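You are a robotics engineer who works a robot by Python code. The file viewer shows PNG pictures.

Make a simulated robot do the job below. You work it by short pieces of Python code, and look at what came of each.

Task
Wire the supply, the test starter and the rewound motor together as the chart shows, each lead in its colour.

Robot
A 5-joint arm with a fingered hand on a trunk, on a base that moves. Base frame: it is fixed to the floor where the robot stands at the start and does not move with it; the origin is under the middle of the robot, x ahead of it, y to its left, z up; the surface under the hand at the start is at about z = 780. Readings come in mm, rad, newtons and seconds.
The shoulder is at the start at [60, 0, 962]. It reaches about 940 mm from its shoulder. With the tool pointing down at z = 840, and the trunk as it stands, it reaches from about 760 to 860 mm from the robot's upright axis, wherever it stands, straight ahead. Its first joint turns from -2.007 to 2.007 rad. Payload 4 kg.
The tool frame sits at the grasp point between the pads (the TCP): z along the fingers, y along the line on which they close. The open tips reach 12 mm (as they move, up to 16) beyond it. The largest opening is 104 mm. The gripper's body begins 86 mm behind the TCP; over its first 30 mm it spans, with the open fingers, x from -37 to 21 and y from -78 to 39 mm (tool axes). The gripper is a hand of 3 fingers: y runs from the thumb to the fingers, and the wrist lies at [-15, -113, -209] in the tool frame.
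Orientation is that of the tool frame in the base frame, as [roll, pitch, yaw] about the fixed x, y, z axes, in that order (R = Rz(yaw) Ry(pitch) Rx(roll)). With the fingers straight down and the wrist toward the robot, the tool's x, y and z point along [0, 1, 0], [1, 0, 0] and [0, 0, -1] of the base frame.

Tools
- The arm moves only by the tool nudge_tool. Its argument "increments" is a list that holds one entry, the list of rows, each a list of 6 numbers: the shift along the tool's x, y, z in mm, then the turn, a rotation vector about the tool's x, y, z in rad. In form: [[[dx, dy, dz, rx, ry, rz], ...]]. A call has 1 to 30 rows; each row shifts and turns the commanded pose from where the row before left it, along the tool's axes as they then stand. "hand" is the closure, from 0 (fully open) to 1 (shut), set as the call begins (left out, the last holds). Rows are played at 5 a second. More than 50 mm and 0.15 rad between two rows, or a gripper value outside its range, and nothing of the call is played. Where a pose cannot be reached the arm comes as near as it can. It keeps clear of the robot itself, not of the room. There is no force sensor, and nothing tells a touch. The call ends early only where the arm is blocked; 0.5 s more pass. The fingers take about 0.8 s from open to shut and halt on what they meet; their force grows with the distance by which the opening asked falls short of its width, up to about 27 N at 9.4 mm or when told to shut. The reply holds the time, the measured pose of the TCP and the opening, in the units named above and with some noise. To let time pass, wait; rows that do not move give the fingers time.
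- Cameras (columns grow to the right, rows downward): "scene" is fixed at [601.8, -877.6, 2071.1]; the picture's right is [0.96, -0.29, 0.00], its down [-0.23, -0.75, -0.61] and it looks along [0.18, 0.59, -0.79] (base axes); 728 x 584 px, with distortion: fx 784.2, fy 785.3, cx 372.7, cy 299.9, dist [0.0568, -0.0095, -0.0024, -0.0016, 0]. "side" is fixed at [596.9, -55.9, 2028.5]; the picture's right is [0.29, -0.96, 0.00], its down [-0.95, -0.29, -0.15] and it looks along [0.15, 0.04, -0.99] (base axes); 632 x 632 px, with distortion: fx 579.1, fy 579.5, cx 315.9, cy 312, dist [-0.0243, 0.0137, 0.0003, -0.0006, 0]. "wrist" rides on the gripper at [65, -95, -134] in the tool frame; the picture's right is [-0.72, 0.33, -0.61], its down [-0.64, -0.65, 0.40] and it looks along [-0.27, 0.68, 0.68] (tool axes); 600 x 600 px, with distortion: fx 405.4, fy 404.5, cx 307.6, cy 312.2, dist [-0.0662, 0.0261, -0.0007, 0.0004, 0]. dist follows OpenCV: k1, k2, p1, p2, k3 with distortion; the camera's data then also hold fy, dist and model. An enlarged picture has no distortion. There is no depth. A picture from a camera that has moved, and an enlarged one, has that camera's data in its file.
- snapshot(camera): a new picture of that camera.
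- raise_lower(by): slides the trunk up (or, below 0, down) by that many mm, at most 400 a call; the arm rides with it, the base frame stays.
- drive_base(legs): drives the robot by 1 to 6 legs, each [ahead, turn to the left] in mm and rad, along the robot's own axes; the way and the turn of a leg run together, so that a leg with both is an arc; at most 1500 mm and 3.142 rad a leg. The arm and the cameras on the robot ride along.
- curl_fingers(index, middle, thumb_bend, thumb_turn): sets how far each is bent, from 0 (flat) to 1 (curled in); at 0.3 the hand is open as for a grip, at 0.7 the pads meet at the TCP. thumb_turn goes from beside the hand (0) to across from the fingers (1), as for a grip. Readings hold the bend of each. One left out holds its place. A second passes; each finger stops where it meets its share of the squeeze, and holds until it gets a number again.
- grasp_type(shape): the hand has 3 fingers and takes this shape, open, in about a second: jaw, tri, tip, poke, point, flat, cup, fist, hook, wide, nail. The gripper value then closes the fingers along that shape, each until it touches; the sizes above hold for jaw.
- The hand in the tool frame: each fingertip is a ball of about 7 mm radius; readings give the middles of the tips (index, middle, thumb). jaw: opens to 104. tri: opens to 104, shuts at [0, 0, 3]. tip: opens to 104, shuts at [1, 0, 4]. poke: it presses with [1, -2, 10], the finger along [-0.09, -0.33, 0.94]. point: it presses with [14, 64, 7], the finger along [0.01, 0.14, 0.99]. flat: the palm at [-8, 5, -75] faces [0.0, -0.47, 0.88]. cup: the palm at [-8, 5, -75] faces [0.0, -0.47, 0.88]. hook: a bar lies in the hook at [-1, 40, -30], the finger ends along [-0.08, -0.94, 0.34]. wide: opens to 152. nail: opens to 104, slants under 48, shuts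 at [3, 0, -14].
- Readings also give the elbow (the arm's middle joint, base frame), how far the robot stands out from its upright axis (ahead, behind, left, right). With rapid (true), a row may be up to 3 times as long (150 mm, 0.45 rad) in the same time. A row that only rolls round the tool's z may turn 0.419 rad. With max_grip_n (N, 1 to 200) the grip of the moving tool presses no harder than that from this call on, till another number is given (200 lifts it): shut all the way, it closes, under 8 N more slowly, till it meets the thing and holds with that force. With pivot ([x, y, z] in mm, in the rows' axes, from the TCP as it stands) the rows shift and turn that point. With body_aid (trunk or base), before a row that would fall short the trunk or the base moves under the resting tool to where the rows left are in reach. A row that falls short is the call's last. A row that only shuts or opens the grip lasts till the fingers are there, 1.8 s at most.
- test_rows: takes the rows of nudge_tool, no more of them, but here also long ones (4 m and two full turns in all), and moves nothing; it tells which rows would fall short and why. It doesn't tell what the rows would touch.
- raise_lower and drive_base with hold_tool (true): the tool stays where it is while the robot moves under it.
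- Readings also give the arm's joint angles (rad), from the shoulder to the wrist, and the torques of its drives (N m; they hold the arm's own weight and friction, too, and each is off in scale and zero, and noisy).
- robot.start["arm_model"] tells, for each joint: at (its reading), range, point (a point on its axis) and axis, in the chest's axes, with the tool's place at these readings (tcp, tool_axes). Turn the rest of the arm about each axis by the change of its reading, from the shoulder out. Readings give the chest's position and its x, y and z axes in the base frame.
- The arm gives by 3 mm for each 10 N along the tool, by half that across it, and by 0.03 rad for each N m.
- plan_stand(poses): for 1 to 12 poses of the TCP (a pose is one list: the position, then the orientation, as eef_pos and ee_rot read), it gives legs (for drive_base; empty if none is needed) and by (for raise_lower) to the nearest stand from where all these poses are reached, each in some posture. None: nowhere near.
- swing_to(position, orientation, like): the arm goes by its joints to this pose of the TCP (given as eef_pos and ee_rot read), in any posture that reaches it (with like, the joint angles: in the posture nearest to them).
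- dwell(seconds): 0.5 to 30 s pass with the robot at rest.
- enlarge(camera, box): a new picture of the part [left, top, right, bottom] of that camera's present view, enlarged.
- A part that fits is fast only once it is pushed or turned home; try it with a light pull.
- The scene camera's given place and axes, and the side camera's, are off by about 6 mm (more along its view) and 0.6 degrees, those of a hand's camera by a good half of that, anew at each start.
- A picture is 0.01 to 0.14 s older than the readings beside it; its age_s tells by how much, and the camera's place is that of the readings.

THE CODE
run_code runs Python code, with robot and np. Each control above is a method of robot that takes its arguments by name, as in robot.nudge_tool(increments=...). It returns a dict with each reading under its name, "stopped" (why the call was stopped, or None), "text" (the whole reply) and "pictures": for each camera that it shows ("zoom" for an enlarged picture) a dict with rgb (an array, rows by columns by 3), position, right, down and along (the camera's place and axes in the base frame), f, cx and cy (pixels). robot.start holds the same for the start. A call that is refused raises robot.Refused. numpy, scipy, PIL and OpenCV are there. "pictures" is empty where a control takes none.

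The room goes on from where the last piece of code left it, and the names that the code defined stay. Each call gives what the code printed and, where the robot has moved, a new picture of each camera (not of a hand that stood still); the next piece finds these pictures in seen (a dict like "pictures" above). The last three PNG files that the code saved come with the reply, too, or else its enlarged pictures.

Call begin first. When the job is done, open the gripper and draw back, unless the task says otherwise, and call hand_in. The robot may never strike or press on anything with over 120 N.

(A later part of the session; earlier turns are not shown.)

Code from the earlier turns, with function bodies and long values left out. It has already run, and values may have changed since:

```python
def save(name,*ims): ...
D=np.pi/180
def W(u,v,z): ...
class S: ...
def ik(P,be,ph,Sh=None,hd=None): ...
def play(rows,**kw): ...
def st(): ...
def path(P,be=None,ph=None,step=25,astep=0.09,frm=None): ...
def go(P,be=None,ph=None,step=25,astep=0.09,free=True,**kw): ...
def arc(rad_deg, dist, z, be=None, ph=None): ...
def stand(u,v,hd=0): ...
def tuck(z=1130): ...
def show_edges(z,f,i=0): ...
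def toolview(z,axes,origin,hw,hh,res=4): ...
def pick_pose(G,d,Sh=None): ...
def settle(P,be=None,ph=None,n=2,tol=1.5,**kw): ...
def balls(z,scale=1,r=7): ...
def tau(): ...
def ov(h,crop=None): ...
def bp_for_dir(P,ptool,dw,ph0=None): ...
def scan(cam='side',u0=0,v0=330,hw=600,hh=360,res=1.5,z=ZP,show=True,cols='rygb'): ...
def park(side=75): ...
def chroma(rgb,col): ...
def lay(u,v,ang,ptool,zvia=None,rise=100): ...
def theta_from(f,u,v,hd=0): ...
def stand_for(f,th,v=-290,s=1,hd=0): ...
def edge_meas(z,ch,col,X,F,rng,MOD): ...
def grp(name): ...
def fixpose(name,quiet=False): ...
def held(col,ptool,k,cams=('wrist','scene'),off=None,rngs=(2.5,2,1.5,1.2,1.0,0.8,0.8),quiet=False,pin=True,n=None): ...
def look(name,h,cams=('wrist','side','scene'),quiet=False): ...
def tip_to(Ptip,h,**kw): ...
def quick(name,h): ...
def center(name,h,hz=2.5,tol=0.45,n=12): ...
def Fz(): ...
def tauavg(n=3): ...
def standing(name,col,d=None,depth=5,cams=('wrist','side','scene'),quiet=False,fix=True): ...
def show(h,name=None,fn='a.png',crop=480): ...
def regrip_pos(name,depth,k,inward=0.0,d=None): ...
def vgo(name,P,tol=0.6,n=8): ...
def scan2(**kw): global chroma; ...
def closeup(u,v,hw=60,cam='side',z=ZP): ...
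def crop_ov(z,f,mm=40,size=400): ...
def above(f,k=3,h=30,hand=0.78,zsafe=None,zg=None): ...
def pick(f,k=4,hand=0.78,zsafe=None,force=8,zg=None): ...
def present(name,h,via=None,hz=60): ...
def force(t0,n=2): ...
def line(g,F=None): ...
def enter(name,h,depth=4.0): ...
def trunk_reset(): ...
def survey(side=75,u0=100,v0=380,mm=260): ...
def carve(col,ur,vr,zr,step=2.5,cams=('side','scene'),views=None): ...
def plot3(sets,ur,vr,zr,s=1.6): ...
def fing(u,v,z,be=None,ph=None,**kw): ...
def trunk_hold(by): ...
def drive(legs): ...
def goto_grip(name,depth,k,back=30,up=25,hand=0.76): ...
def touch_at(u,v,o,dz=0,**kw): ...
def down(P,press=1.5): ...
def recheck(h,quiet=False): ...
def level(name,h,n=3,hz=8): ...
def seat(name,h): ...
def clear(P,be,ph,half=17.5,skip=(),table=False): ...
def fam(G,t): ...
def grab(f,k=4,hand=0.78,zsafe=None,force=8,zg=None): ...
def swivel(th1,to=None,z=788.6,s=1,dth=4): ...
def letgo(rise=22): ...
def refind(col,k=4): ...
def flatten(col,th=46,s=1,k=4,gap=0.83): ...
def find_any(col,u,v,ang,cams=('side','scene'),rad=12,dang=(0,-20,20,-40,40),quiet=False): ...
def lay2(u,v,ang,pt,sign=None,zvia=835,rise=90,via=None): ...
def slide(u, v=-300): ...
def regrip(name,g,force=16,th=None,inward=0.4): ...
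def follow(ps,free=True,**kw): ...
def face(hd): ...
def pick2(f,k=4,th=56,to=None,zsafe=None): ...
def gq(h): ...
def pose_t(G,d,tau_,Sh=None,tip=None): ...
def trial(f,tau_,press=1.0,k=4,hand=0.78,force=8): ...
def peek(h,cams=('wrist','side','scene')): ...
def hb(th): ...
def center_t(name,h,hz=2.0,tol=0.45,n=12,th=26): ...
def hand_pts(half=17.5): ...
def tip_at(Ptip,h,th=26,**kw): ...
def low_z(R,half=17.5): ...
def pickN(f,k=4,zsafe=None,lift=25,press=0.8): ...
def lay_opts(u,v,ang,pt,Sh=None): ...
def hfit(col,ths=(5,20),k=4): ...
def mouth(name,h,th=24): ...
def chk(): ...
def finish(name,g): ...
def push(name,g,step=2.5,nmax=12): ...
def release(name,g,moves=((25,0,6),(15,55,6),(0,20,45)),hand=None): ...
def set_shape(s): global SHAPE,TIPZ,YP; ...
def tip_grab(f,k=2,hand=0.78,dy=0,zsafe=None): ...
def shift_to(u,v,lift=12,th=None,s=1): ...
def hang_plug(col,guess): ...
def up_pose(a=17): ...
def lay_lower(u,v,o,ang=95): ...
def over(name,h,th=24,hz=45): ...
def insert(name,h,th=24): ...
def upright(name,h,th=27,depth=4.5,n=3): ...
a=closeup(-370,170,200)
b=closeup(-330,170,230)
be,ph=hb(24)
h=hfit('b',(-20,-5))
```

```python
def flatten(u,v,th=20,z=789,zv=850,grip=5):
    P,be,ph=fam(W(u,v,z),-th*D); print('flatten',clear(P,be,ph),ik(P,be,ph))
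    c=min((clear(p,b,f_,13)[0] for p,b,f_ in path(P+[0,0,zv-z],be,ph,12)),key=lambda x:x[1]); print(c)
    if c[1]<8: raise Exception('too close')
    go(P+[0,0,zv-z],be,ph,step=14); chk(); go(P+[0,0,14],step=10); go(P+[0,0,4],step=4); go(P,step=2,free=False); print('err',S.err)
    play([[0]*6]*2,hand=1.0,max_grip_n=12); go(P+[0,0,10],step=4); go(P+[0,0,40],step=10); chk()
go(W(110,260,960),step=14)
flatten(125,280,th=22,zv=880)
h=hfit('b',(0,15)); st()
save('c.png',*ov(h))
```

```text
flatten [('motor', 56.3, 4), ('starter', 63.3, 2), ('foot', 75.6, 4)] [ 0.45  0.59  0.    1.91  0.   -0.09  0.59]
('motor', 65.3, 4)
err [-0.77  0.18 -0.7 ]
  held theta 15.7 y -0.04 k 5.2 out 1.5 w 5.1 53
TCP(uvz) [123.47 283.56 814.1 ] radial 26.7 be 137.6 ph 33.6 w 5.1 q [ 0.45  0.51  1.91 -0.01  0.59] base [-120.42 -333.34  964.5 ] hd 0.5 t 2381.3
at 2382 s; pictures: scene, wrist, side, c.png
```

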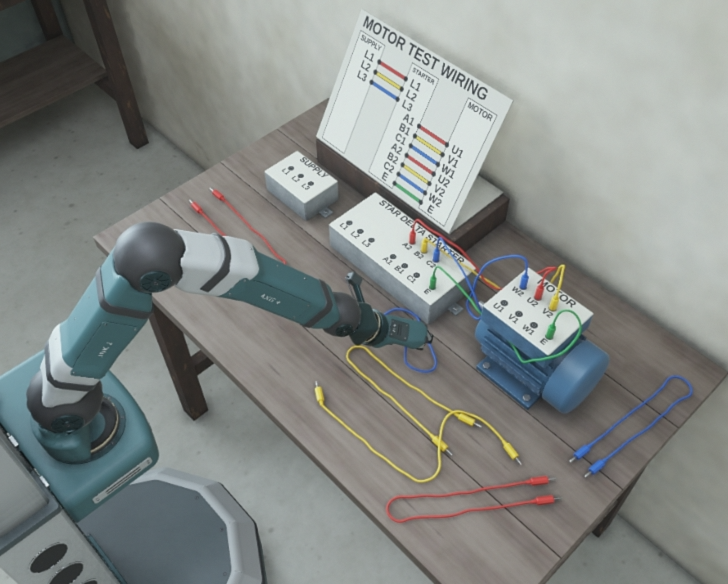

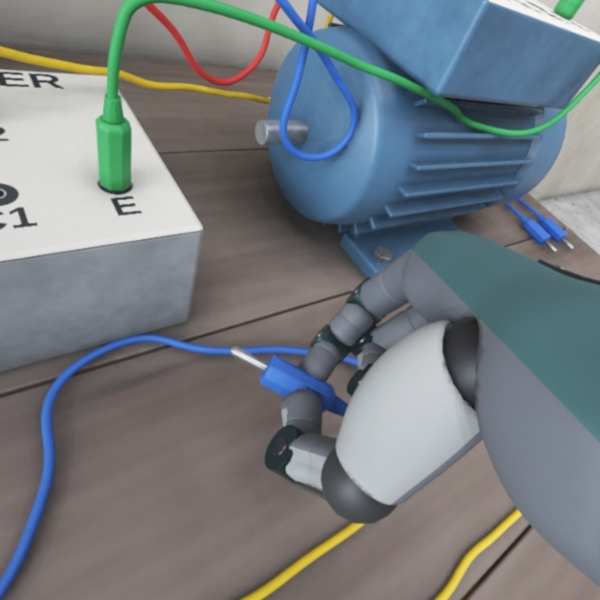

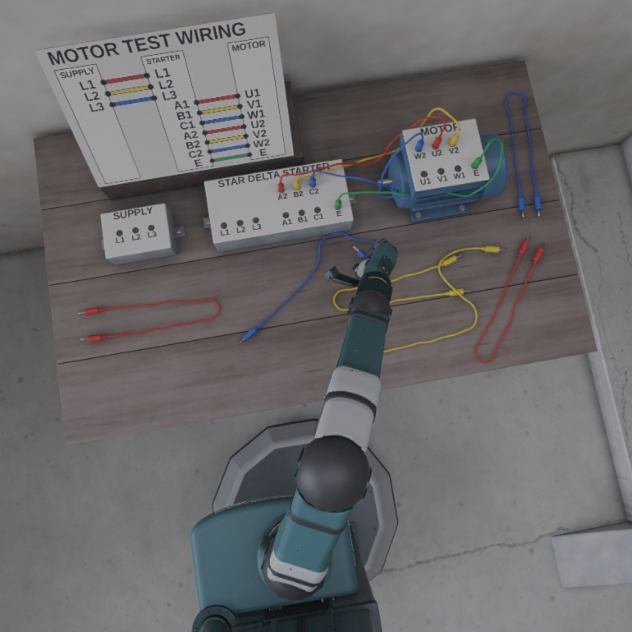

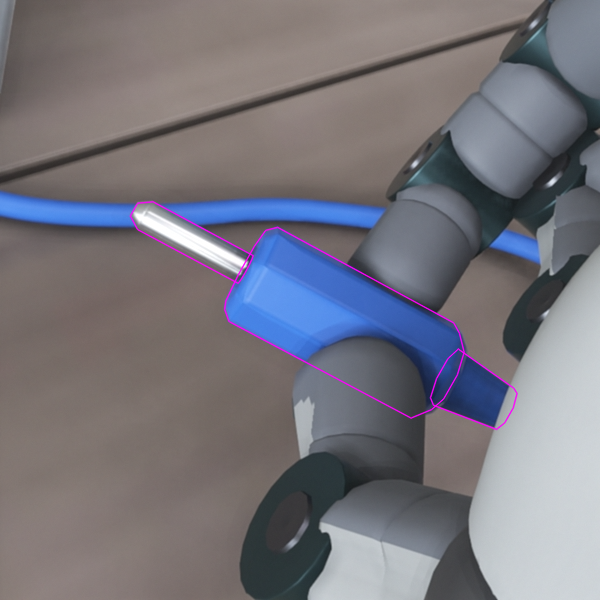

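```python
go(W(120,280,900),step=14); be,ph=hb(24)
go(W(85,300,950),be,ph,step=14); chk()
h=hfit('b',(0,15)); st()
save('b.png',*ov(h))
```

```text
held theta 14.7 y 0.00 k 4.5 out 1.3 w 4.8 47
TCP(uvz) [ 84.25 301.05 950.1 ] radial 16.7 be 109.2 ph -75.1 w 4.8 q [ 0.28  0.26  2.13 -0.48 -1.31] base [-120.37 -333.25  964.5 ] hd 0.5 t 2388.8
at 2389 s; pictures: scene, wrist, side, b.png
```

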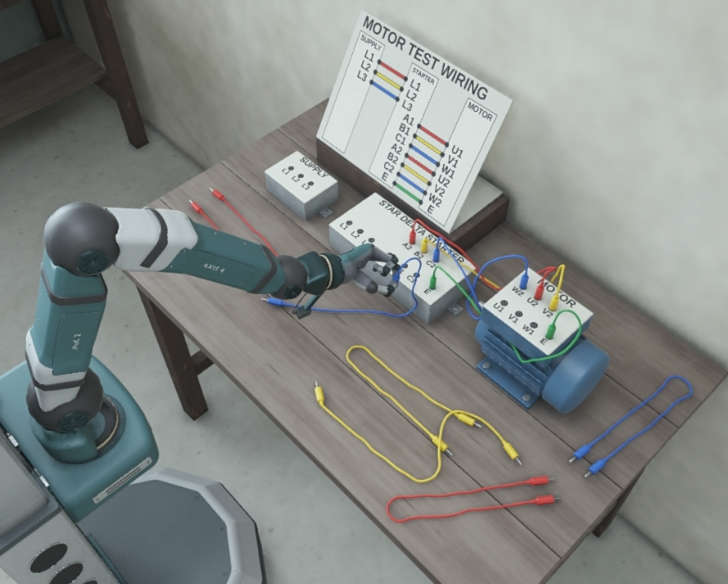

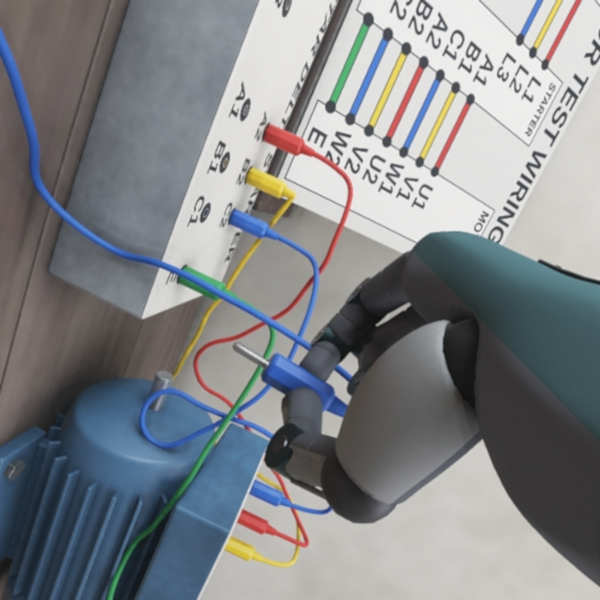

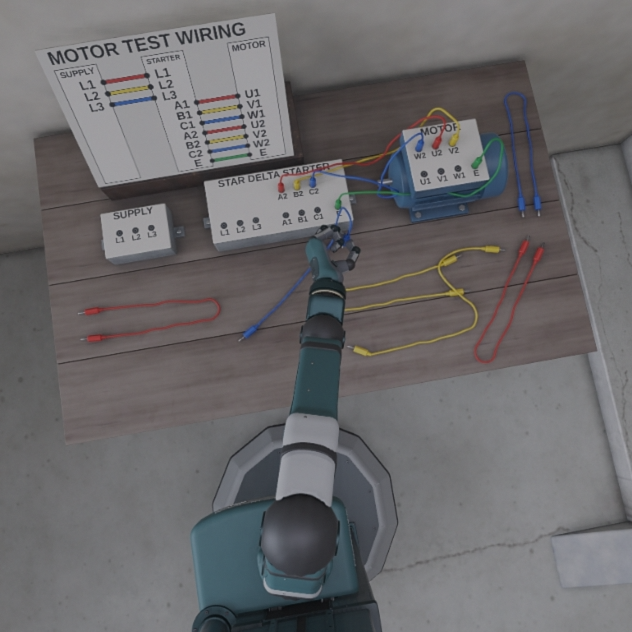

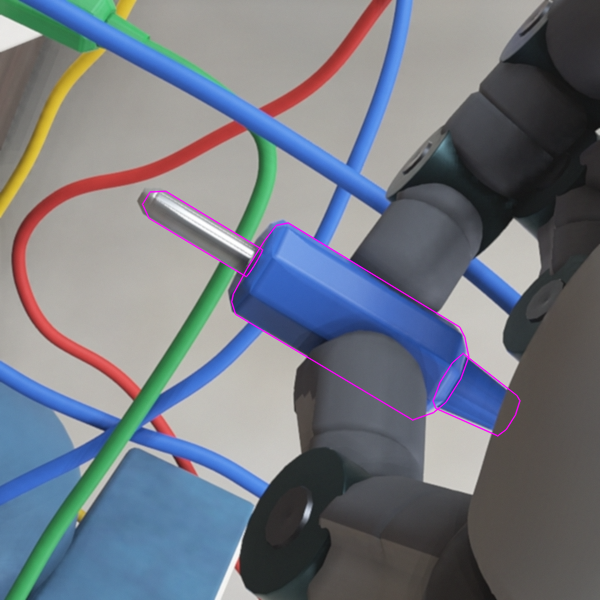

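```python
go(W(100,320,940),step=12); go(W(75,385,940),step=12); chk()
a=robot.snapshot(camera='wrist')['pictures']['wrist']
h=over('C1',h,th=24,hz=40); save('c.png',a)
```

```text
held theta 14.4 y 0.00 k 4.8 out 1.1 w 4.8 42
fixpose ['A1', 'B1', 'C1'] d [-0.5   0.28  0.1 ] [ 0.   -0.   -0.01] rms 0.02
held: theta 10.9 pt [ 0.98 -0.04  0.19] k 4.7 off [-0.24 -2.23  0.78] tt [37.09 -3.58 -7.1 ] [49, 23, 22] 86 dil [-0.22 -0.13 -0.14]
C1 tip-socket [-1.32 -2.52 12.98] tilt [-8.73 -9.97] w 4.8 P-Pc [-0.47  0.2   0.31]
heading 51 [('B2', 16.5, 4), ('E', 17.0, 3), ('C2', 19.2, 2)]
at 2396 s; pictures: scene, wrist, side, a.png, c.png
```

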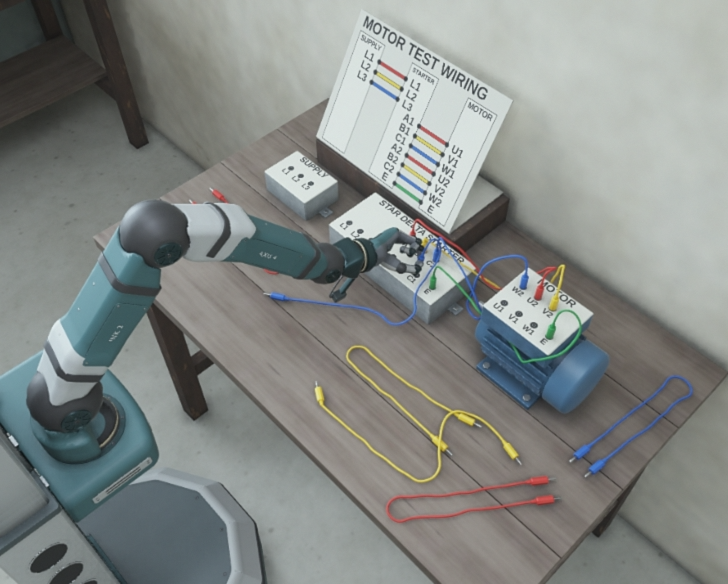

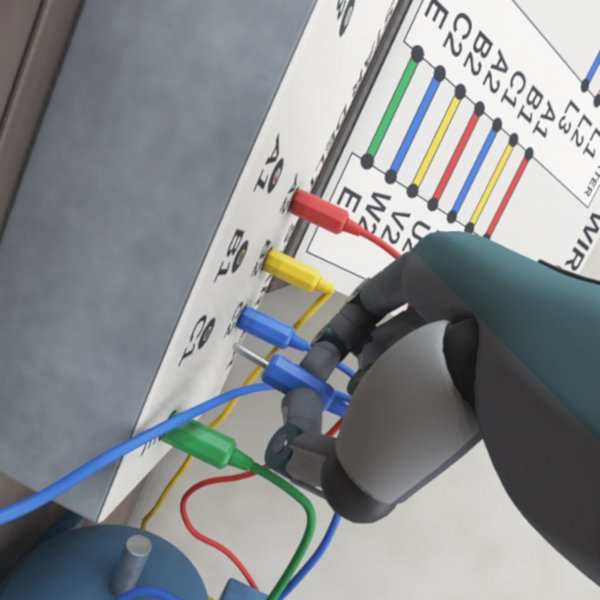

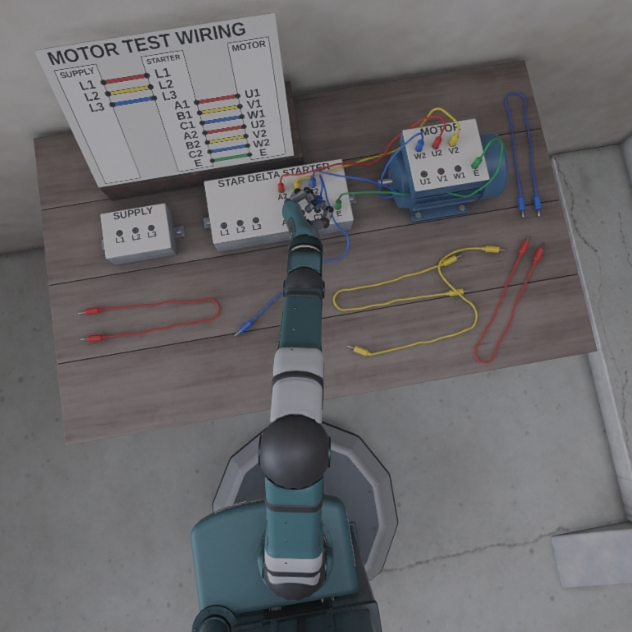

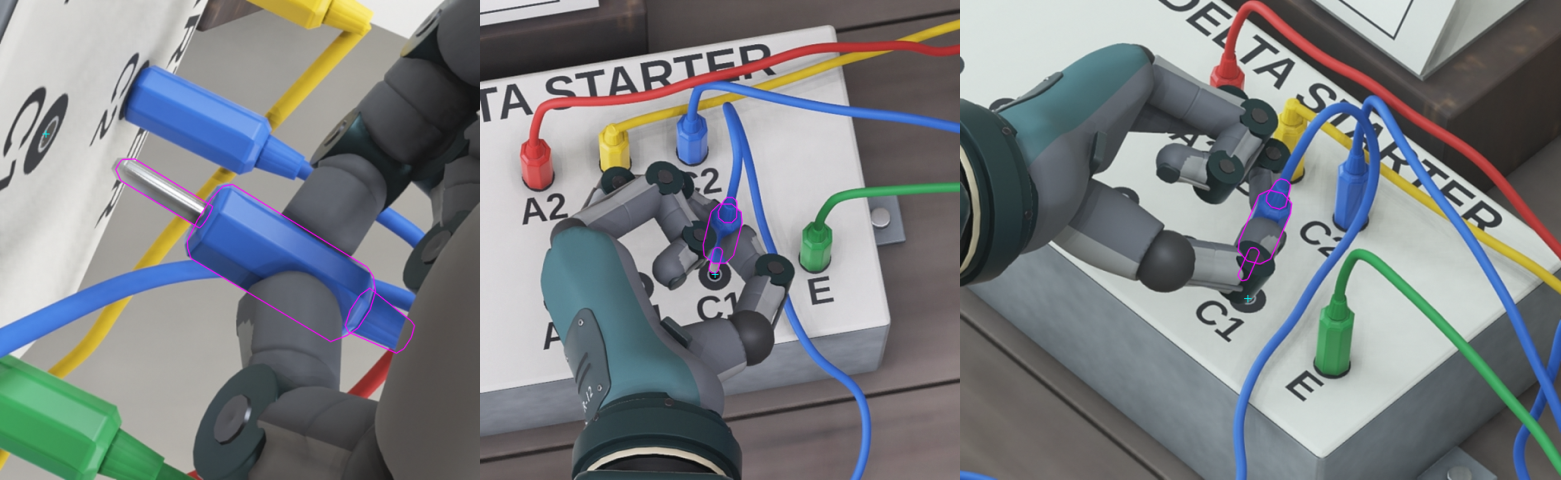

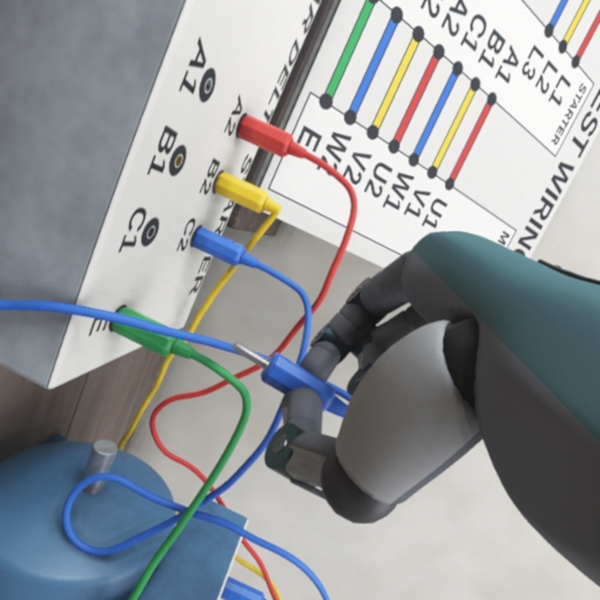

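```python
g,ok=insert('C1',h); show(g,'C1',fn='b.png')
```

```text
C1 tip-socket [-0.45 -0.24  5.33] tilt [ -8.67 -10.28] w 4.8 P-Pc [-0.53  0.06  0.15]
  e [-0.48 -0.19  3.18]
  e [-0.29  0.34  2.46]
C1 tip-socket [-0.48 -0.42 -2.55] tilt [ -8.61 -11.37] w 4.8 P-Pc [-0.89  0.13  0.42]
F [ 0.34  1.37 -0.58]
  depth 2.7 tilt [-5.3 -6.2] k 4.7 off [-0.3 -2.1  0.7] [51, 21, 27] 90 w 4.8 F [0.3 1.1 1.1] give 1.1
  depth 4.5 tilt [3.2 1.5] k 5.5 off [ 0.6 -1.9 -1.1] [68, 19, 27] 105 w 4.8 F [0.9 1.1 2.5] give 1.3
  depth 4.6 tilt [2.9 1.4] k 4.8 off [ 0.3 -1.9 -0.6] [58, 21, 27] 97 w 3.7 F None give 0.4
  depth 5.3 tilt [3.7 1.9] k 3.9 off [ 0.7 -1.6 -1.3] [61, 20, 26] 104 w 3.2 F [-0.   1.9  3. ] give 1.3
  depth 6.9 tilt [3.9 1.9] k 4.0 off [ 0.6 -1.4 -1.1] [58, 19, 27] 98 w 3.3 F [0.4 1.2 4.7] give 2.5
  depth 8.5 tilt [4.  2.9] k 3.7 off [ 0.8 -1.8 -1.3] [66, 20, 25] 105 w 3.7 F [2.  2.  3.8] give 3.0
  depth 9.0 tilt [3.1 1.7] k 3.4 off [ 0.7 -1.8 -1.2] [58, 19, 28] 98 w 3.9 F [3.4 1.8 7.6] give 4.7
  depth 9.2 tilt [3.4 1.4] k 2.8 off [ 0.6 -1.8 -1.1] [57, 19, 30] 97 w 3.9 F [ 4.   1.3 10.4] give 6.4
  depth 9.7 tilt [2.9 1.4] k 2.4 off [ 0.5 -1.7 -1. ] [57, 21, 30] 102 w 3.7 F [ 3.4  2.6 13.9] give 8.0
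no sockets seen
  depth 9.9 tilt [0.7 2.3] k 1.2 off [ 0.1 -2.1 -0.1] [47, 19, 29] 88 w 4.0 F [ 5.4  0.7 15.2] give 9.2
  depth 15.5 tilt [ 3.  -0.6] k 0.7 off [ 0.4 -1.6 -0.8] [47, 22, 33] 98 w 3.7 F [ 3.8  2.4 10. ] give 5.5
seated
at 2437 s; pictures: scene, wrist, side, a.png, b.png
```

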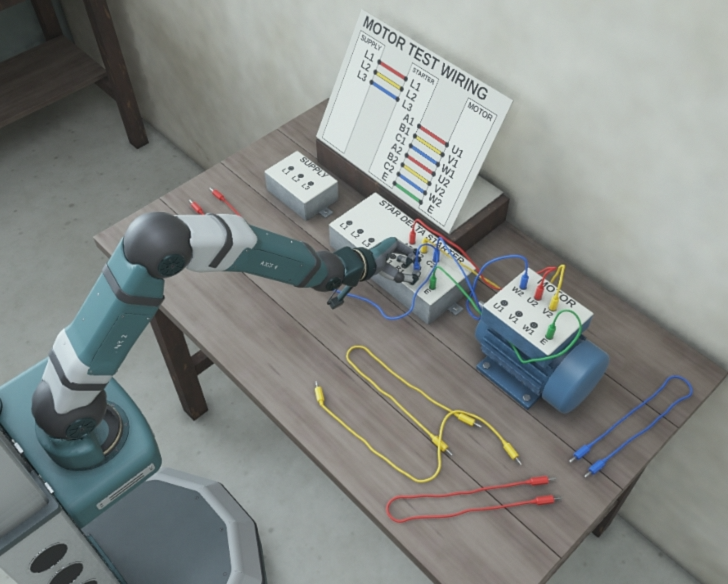

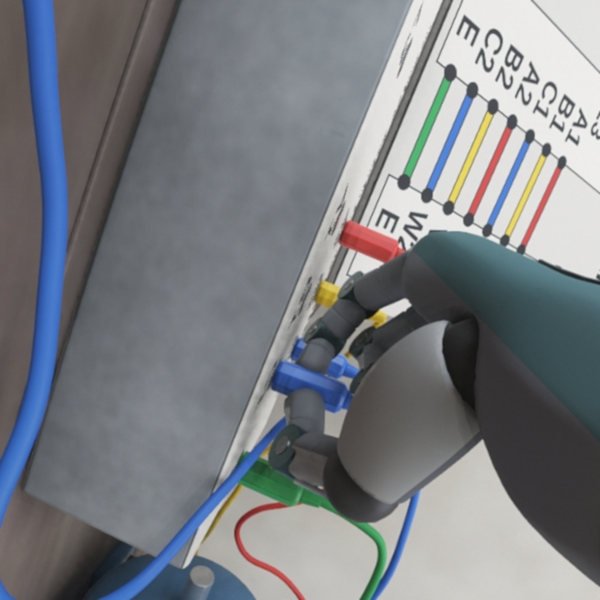

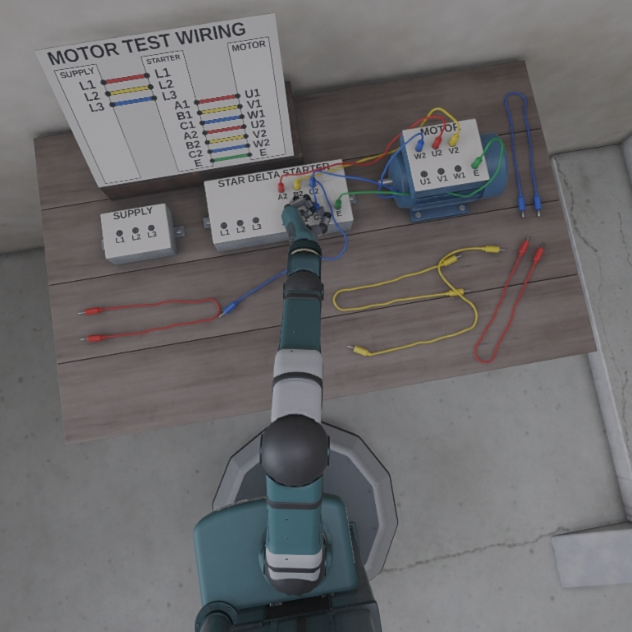

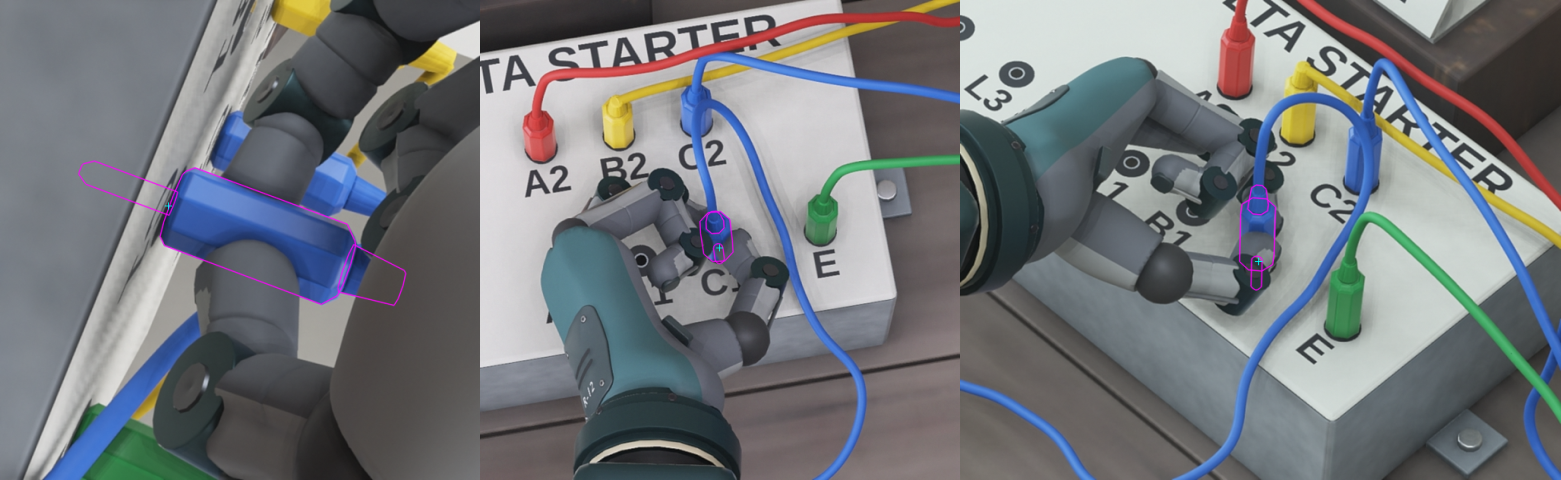

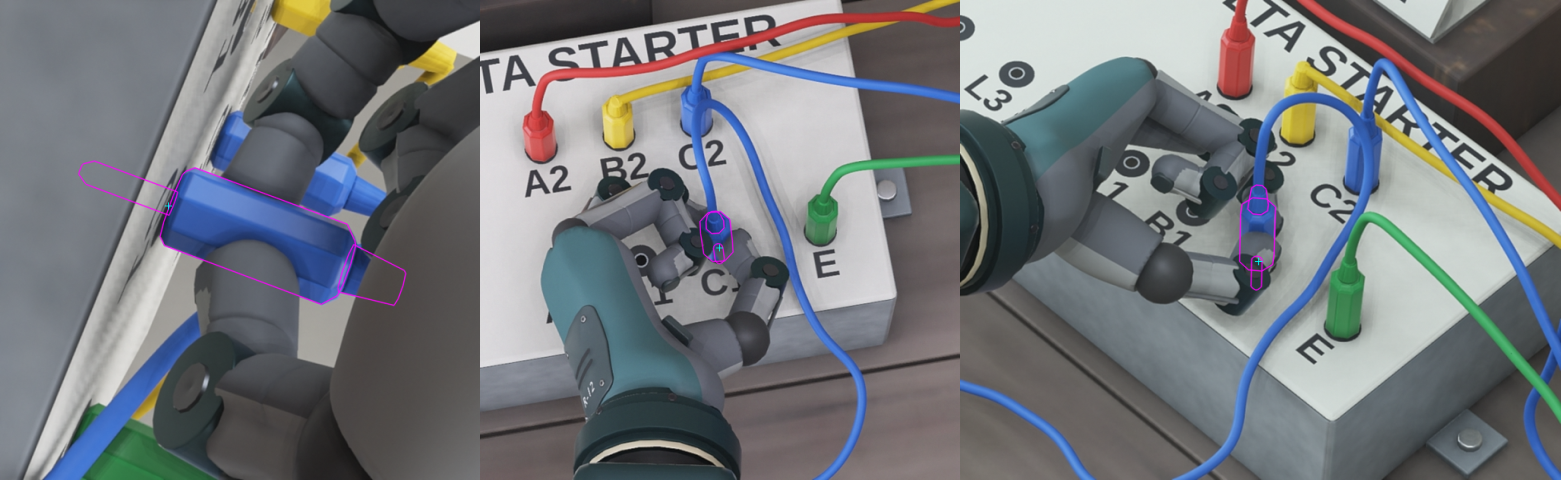

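```python
t=release('C1',g,moves=((25,0,6),(15,25,25),(0,20,40))); trunk_reset(); show(t,'C1',fn='c.png'); st()
```

```text
pull test: depth 15.6 give -0.5
C1 final depth 15.6 [-0.19 -1.05] [78, 41, 62]
TCP(uvz) [ 14.74 331.98 950.3 ] radial 9.8 be 111.2 ph -72.8 w 24.1 q [ 0.16  0.27  2.06 -0.39 -1.27] base [-119.61 -331.73  959.6 ] hd 0.5 t 2446.0
at 2446 s; pictures: scene, wrist, side, c.png
```

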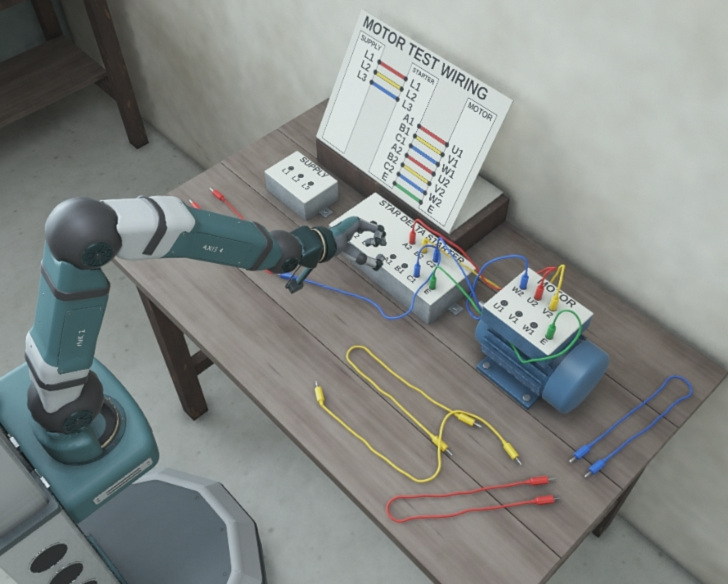

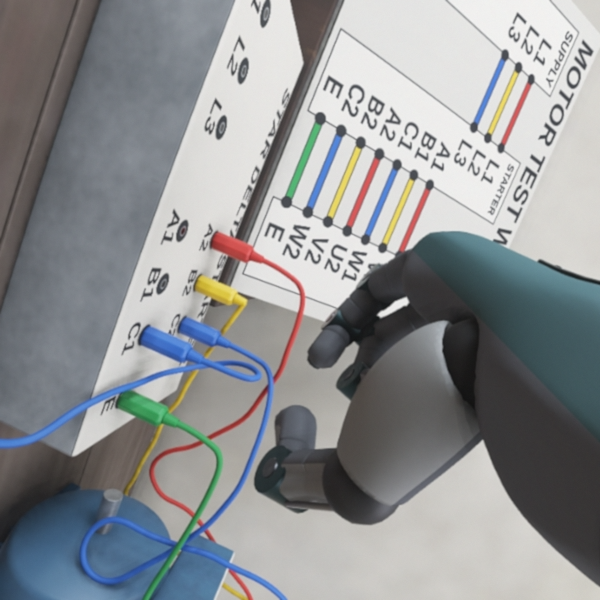

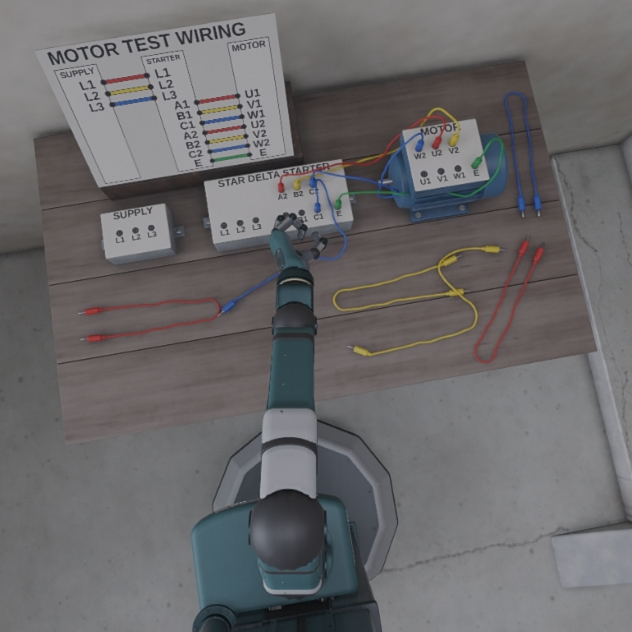

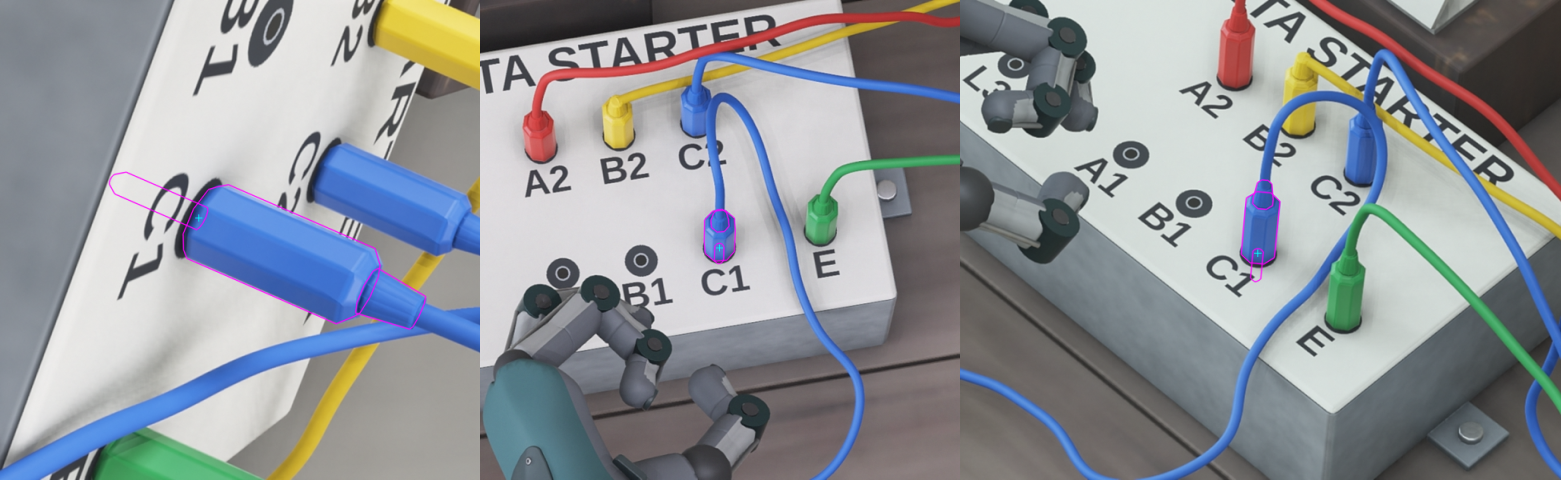

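```python
go(S.Pc+[0,0,70],step=25); tuck(); stand(160,-328,0); arc(20,480,1130,135*D,0)
f=find_any('b',-188,235,-115,cams=('side','scene'),rad=20)
print(theta_from(f,160,-328,0))
save('b.png',closeup(-150,240,130),*ov(f,480))
```

```text
TCP(uvz) [ 156.63  235.76 1135.  ] radial 1.1 be 135.1 ph -0.2 w 24.1 q [ 0.03 -0.1   1.71  0.75 -0.  ] base [ 162.51 -325.42  959.8 ] hd -0.7 t 2461.9
b C [-185.82  230.71  786.5 ] ang -121.9 [83, 48] 117 med 0.05
(np.float64(1.0195223487484404), np.float64(1.0), array([-0.58,  0.6 ,  0.  ,  1.79,  0.  ,  0.1 ,  0.03]))
at 2464 s; pictures: scene, wrist, side, b.png
```

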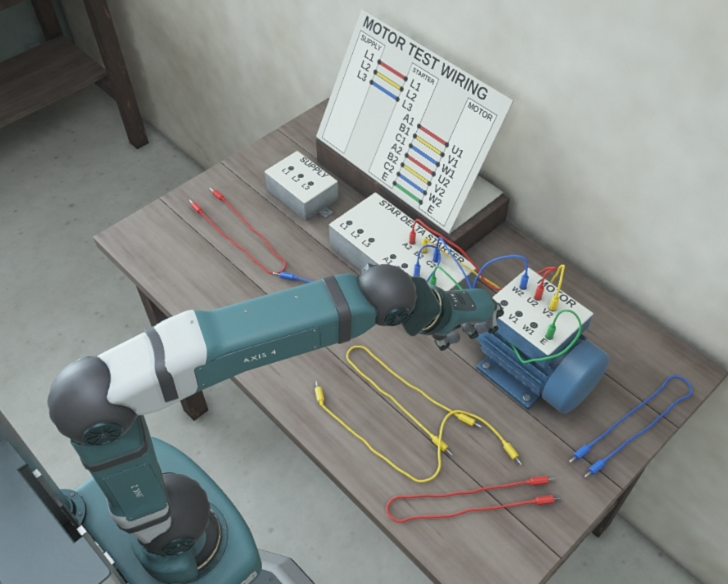

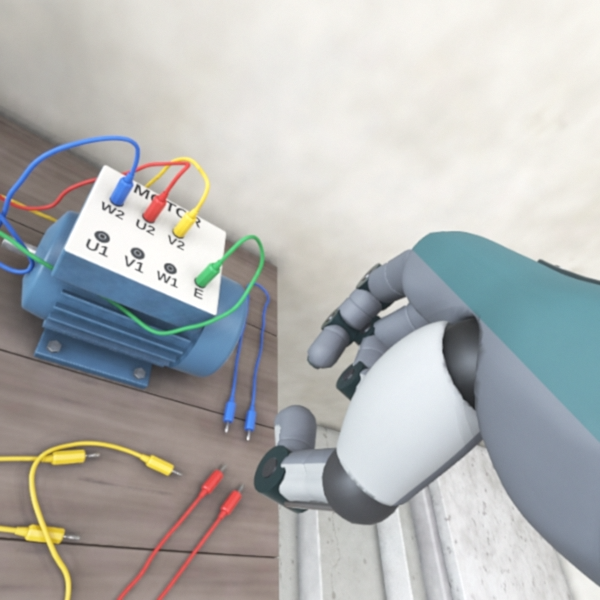

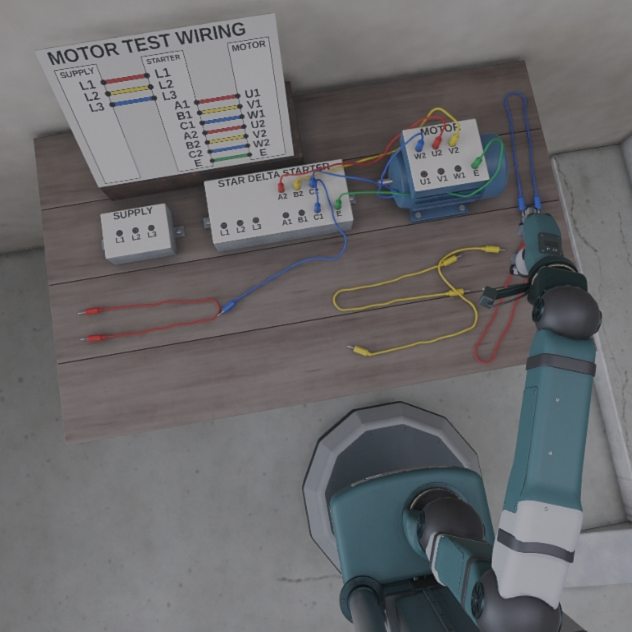

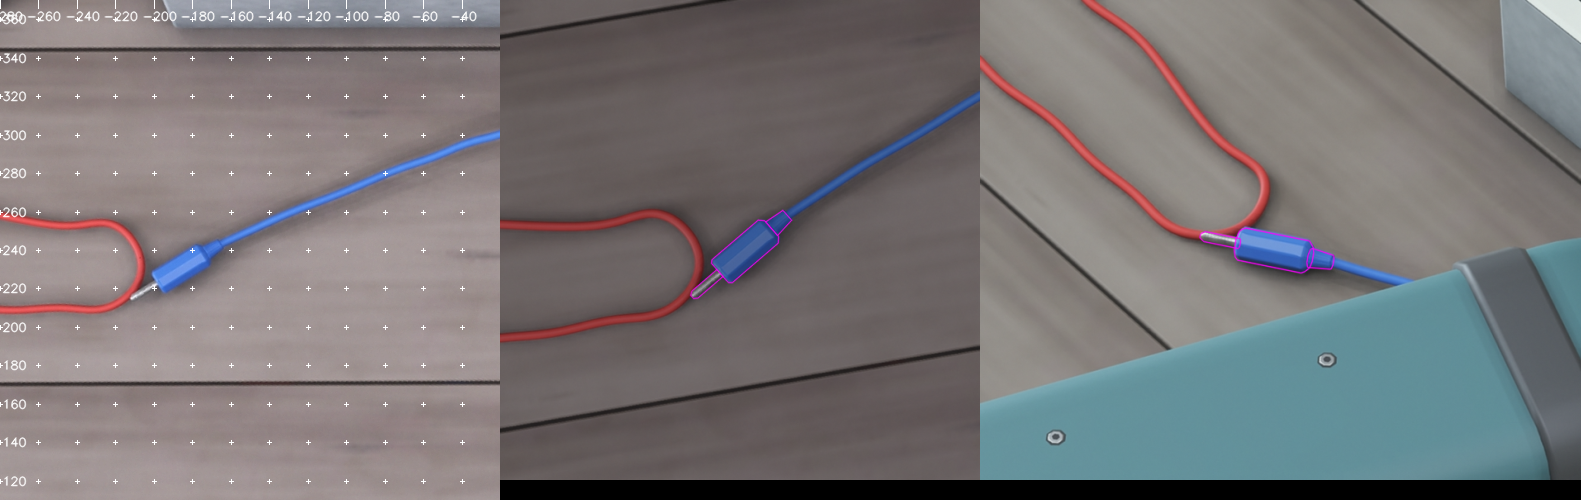

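```python
arc(-33,560,1000,145*D,0)
h=pickN(f,4,lift=20); a=ov(h)[0]
flatten(-130,225,th=22,zv=812)
h=hfit('b',(0,15)); st()
save('c.png',a,*ov(h))
```

```text
pick theta 1.0 s 1.0 be 143.0 ph 1.6 q [-0.56  0.6   0.    1.79  0.    0.1   0.03]
wrist check [-0.66  0.37  0.  ] [41] dy -0.2
down err [ 0.69 -0.68  1.04] Fz 1.5
w 6.7 [3.3, 8.9, -13.8] [3.3, -13.1, -15.1]
held: theta 1.9 pt [ 1.   -0.    0.03] k 4.1 off [-0.01 -2.11  0.22] tt [ 37.33  -2.13 -13.24] [56] 56 dil [0.02]
flatten [('starter', 68.3, 4), ('supply', 173.2, 4), ('C1', 175.5, 9)] [-0.47  0.51  0.    2.03  0.   -0.14  0.59]
('starter', 69.7, 4)
err [-0.84 -0.5   0.5 ]
  held theta 3.3 y -0.00 k 4.4 out 0.6 w 6.8 57
TCP(uvz) [-132.61  223.96  815.1 ] radial -27.8 be 137.7 ph 33.9 w 6.8 q [-0.47  0.43  2.03 -0.05  0.59] base [ 162.51 -325.42  959.8 ] hd -0.6 t 2485.3
at 2485 s; pictures: scene, wrist, side, c.png
```

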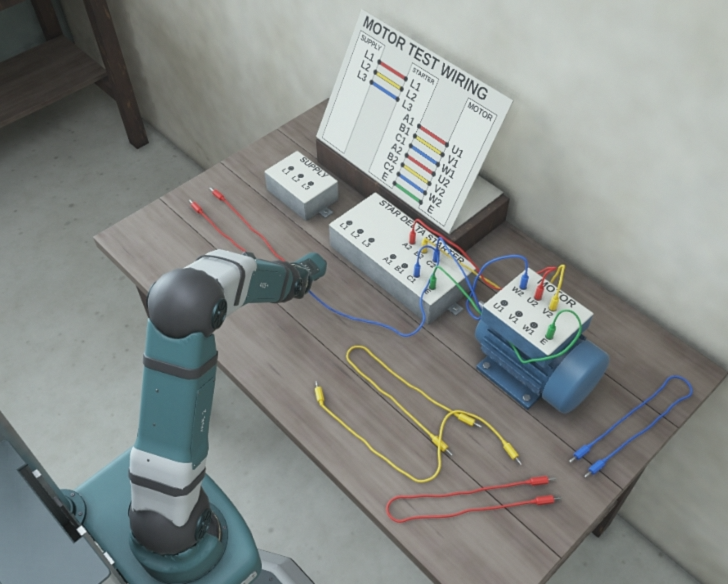

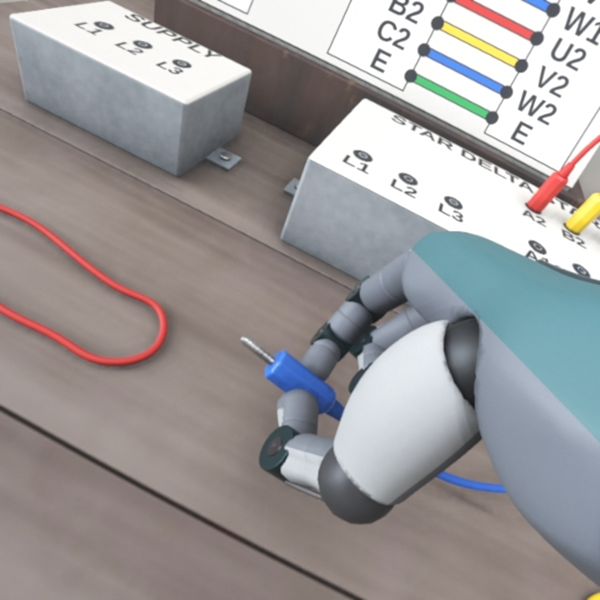

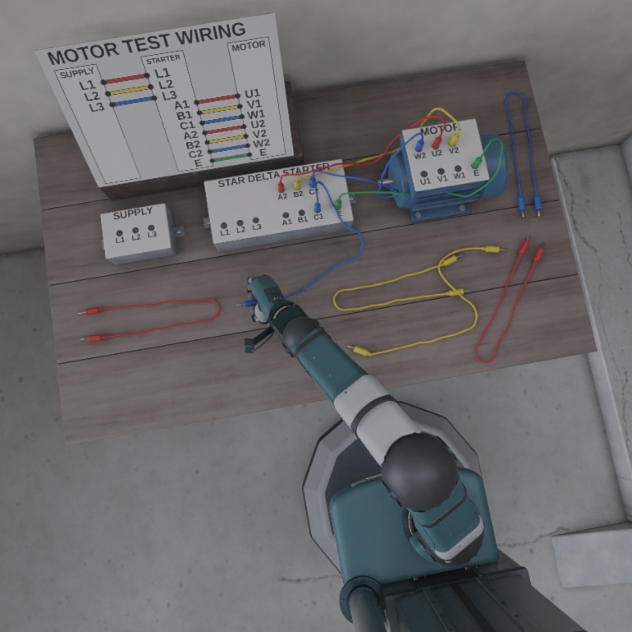

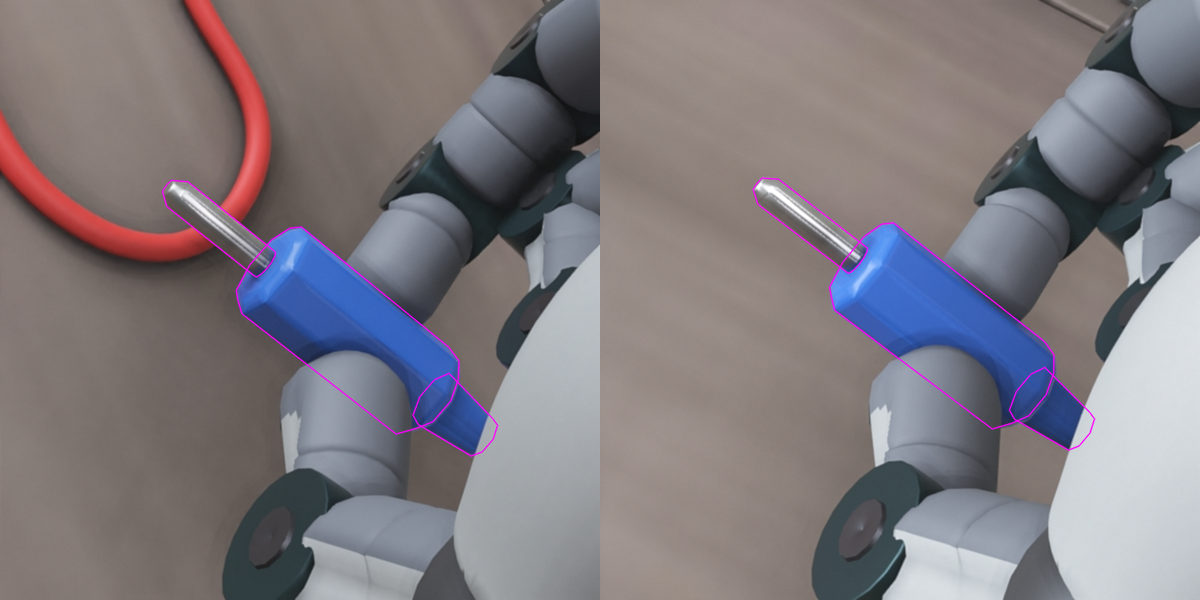

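```python
go(W(-80,215,890),step=14); chk()
be,ph=hb(24)
go(W(70,230,1010),(S.be+be)/2,(S.ph+ph)/2,step=16,astep=0.1); chk()
go(W(230,260,1050),be,ph,step=16,astep=0.1); chk()
go(W(320,290,1040),step=14); chk()
h=hfit('b',(0,10)); st()
save('b.png',*ov(h))
```

```text
held theta 3.3 y -0.03 k 4.1 out 0.9 w 6.4 44
TCP(uvz) [ 318.65  289.04 1040.1 ] radial 12.8 be 109.1 ph -74.8 w 6.4 q [ 0.23  0.02  2.12 -0.24 -1.31] base [ 162.69 -325.28  959.8 ] hd -0.6 t 2495.3
at 2495 s; pictures: scene, wrist, side, b.png
```

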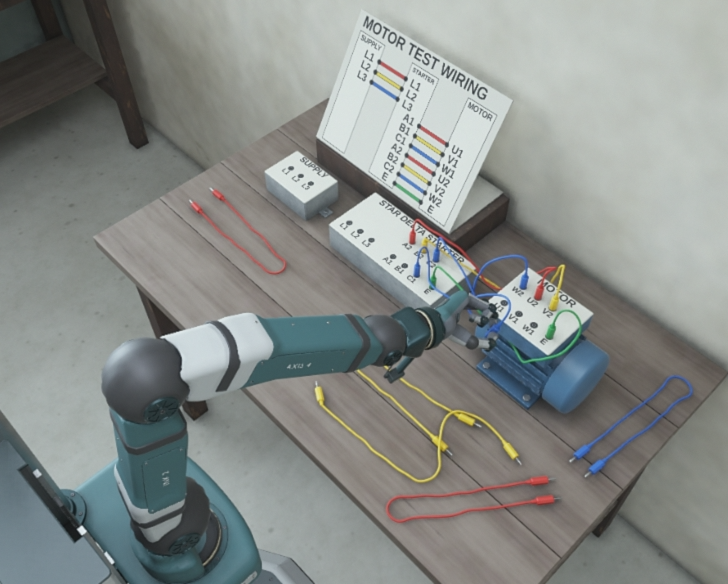

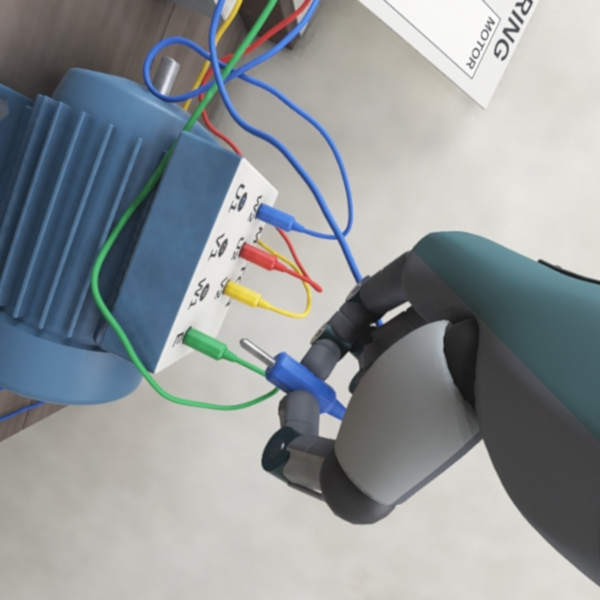

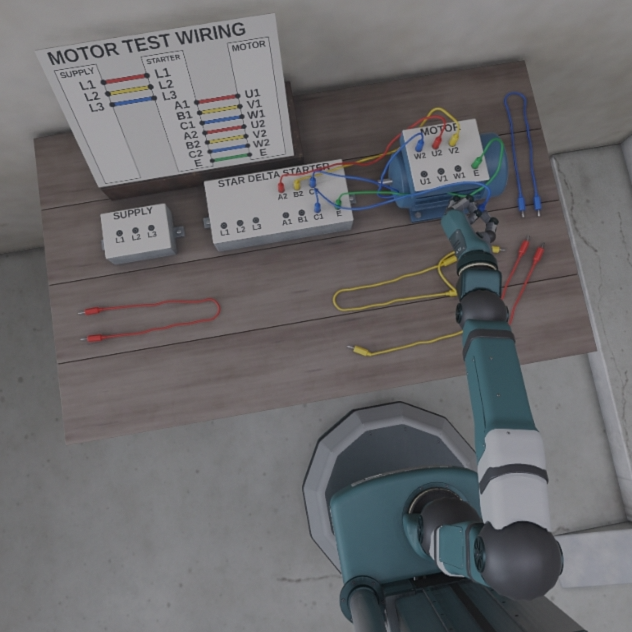

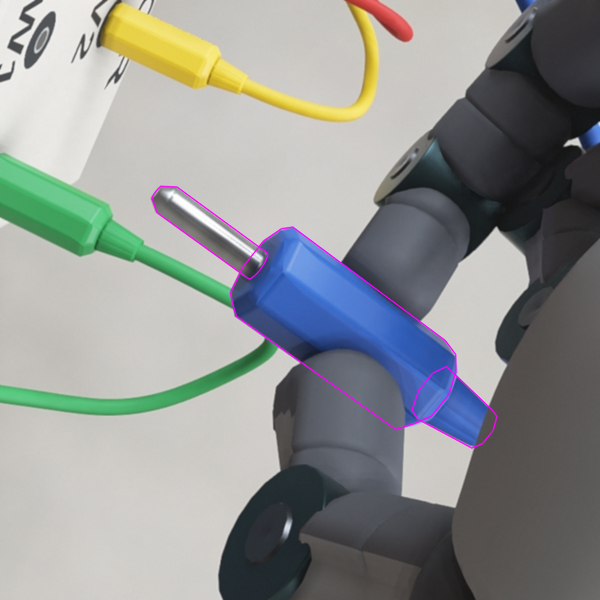

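```python
go(W(325,350,1030),step=12)
h=over('W1',h,th=22,hz=35); show(h,'W1',fn='c.png')
```

```text
held theta 5.1 y -0.08 k 3.9 out 0.1 w 6.7 45
fixpose ['U1', 'V1', 'W1'] d [-0.03 -0.28  0.2 ] [ 0.01  0.01 -0.  ] rms 0.03
held: theta 3.8 pt [ 0.99 -0.1   0.07] k 3.8 off [-0.2  -1.7   0.56] tt [ 36.62  -5.   -11.77] [64, 30, 43] 131 dil [-0.08 -0.16 -0.05]
W1 tip-socket [-0.64 -0.92 12.78] tilt [-10.5  -15.54] w 6.7 P-Pc [-0.38 -0.43  0.37]
heading 51 [('mE', 5.5, 3), ('U2', 7.5, 4), ('V2', 10.8, 2)]
at 2500 s; pictures: scene, wrist, side, a.png, c.png
```

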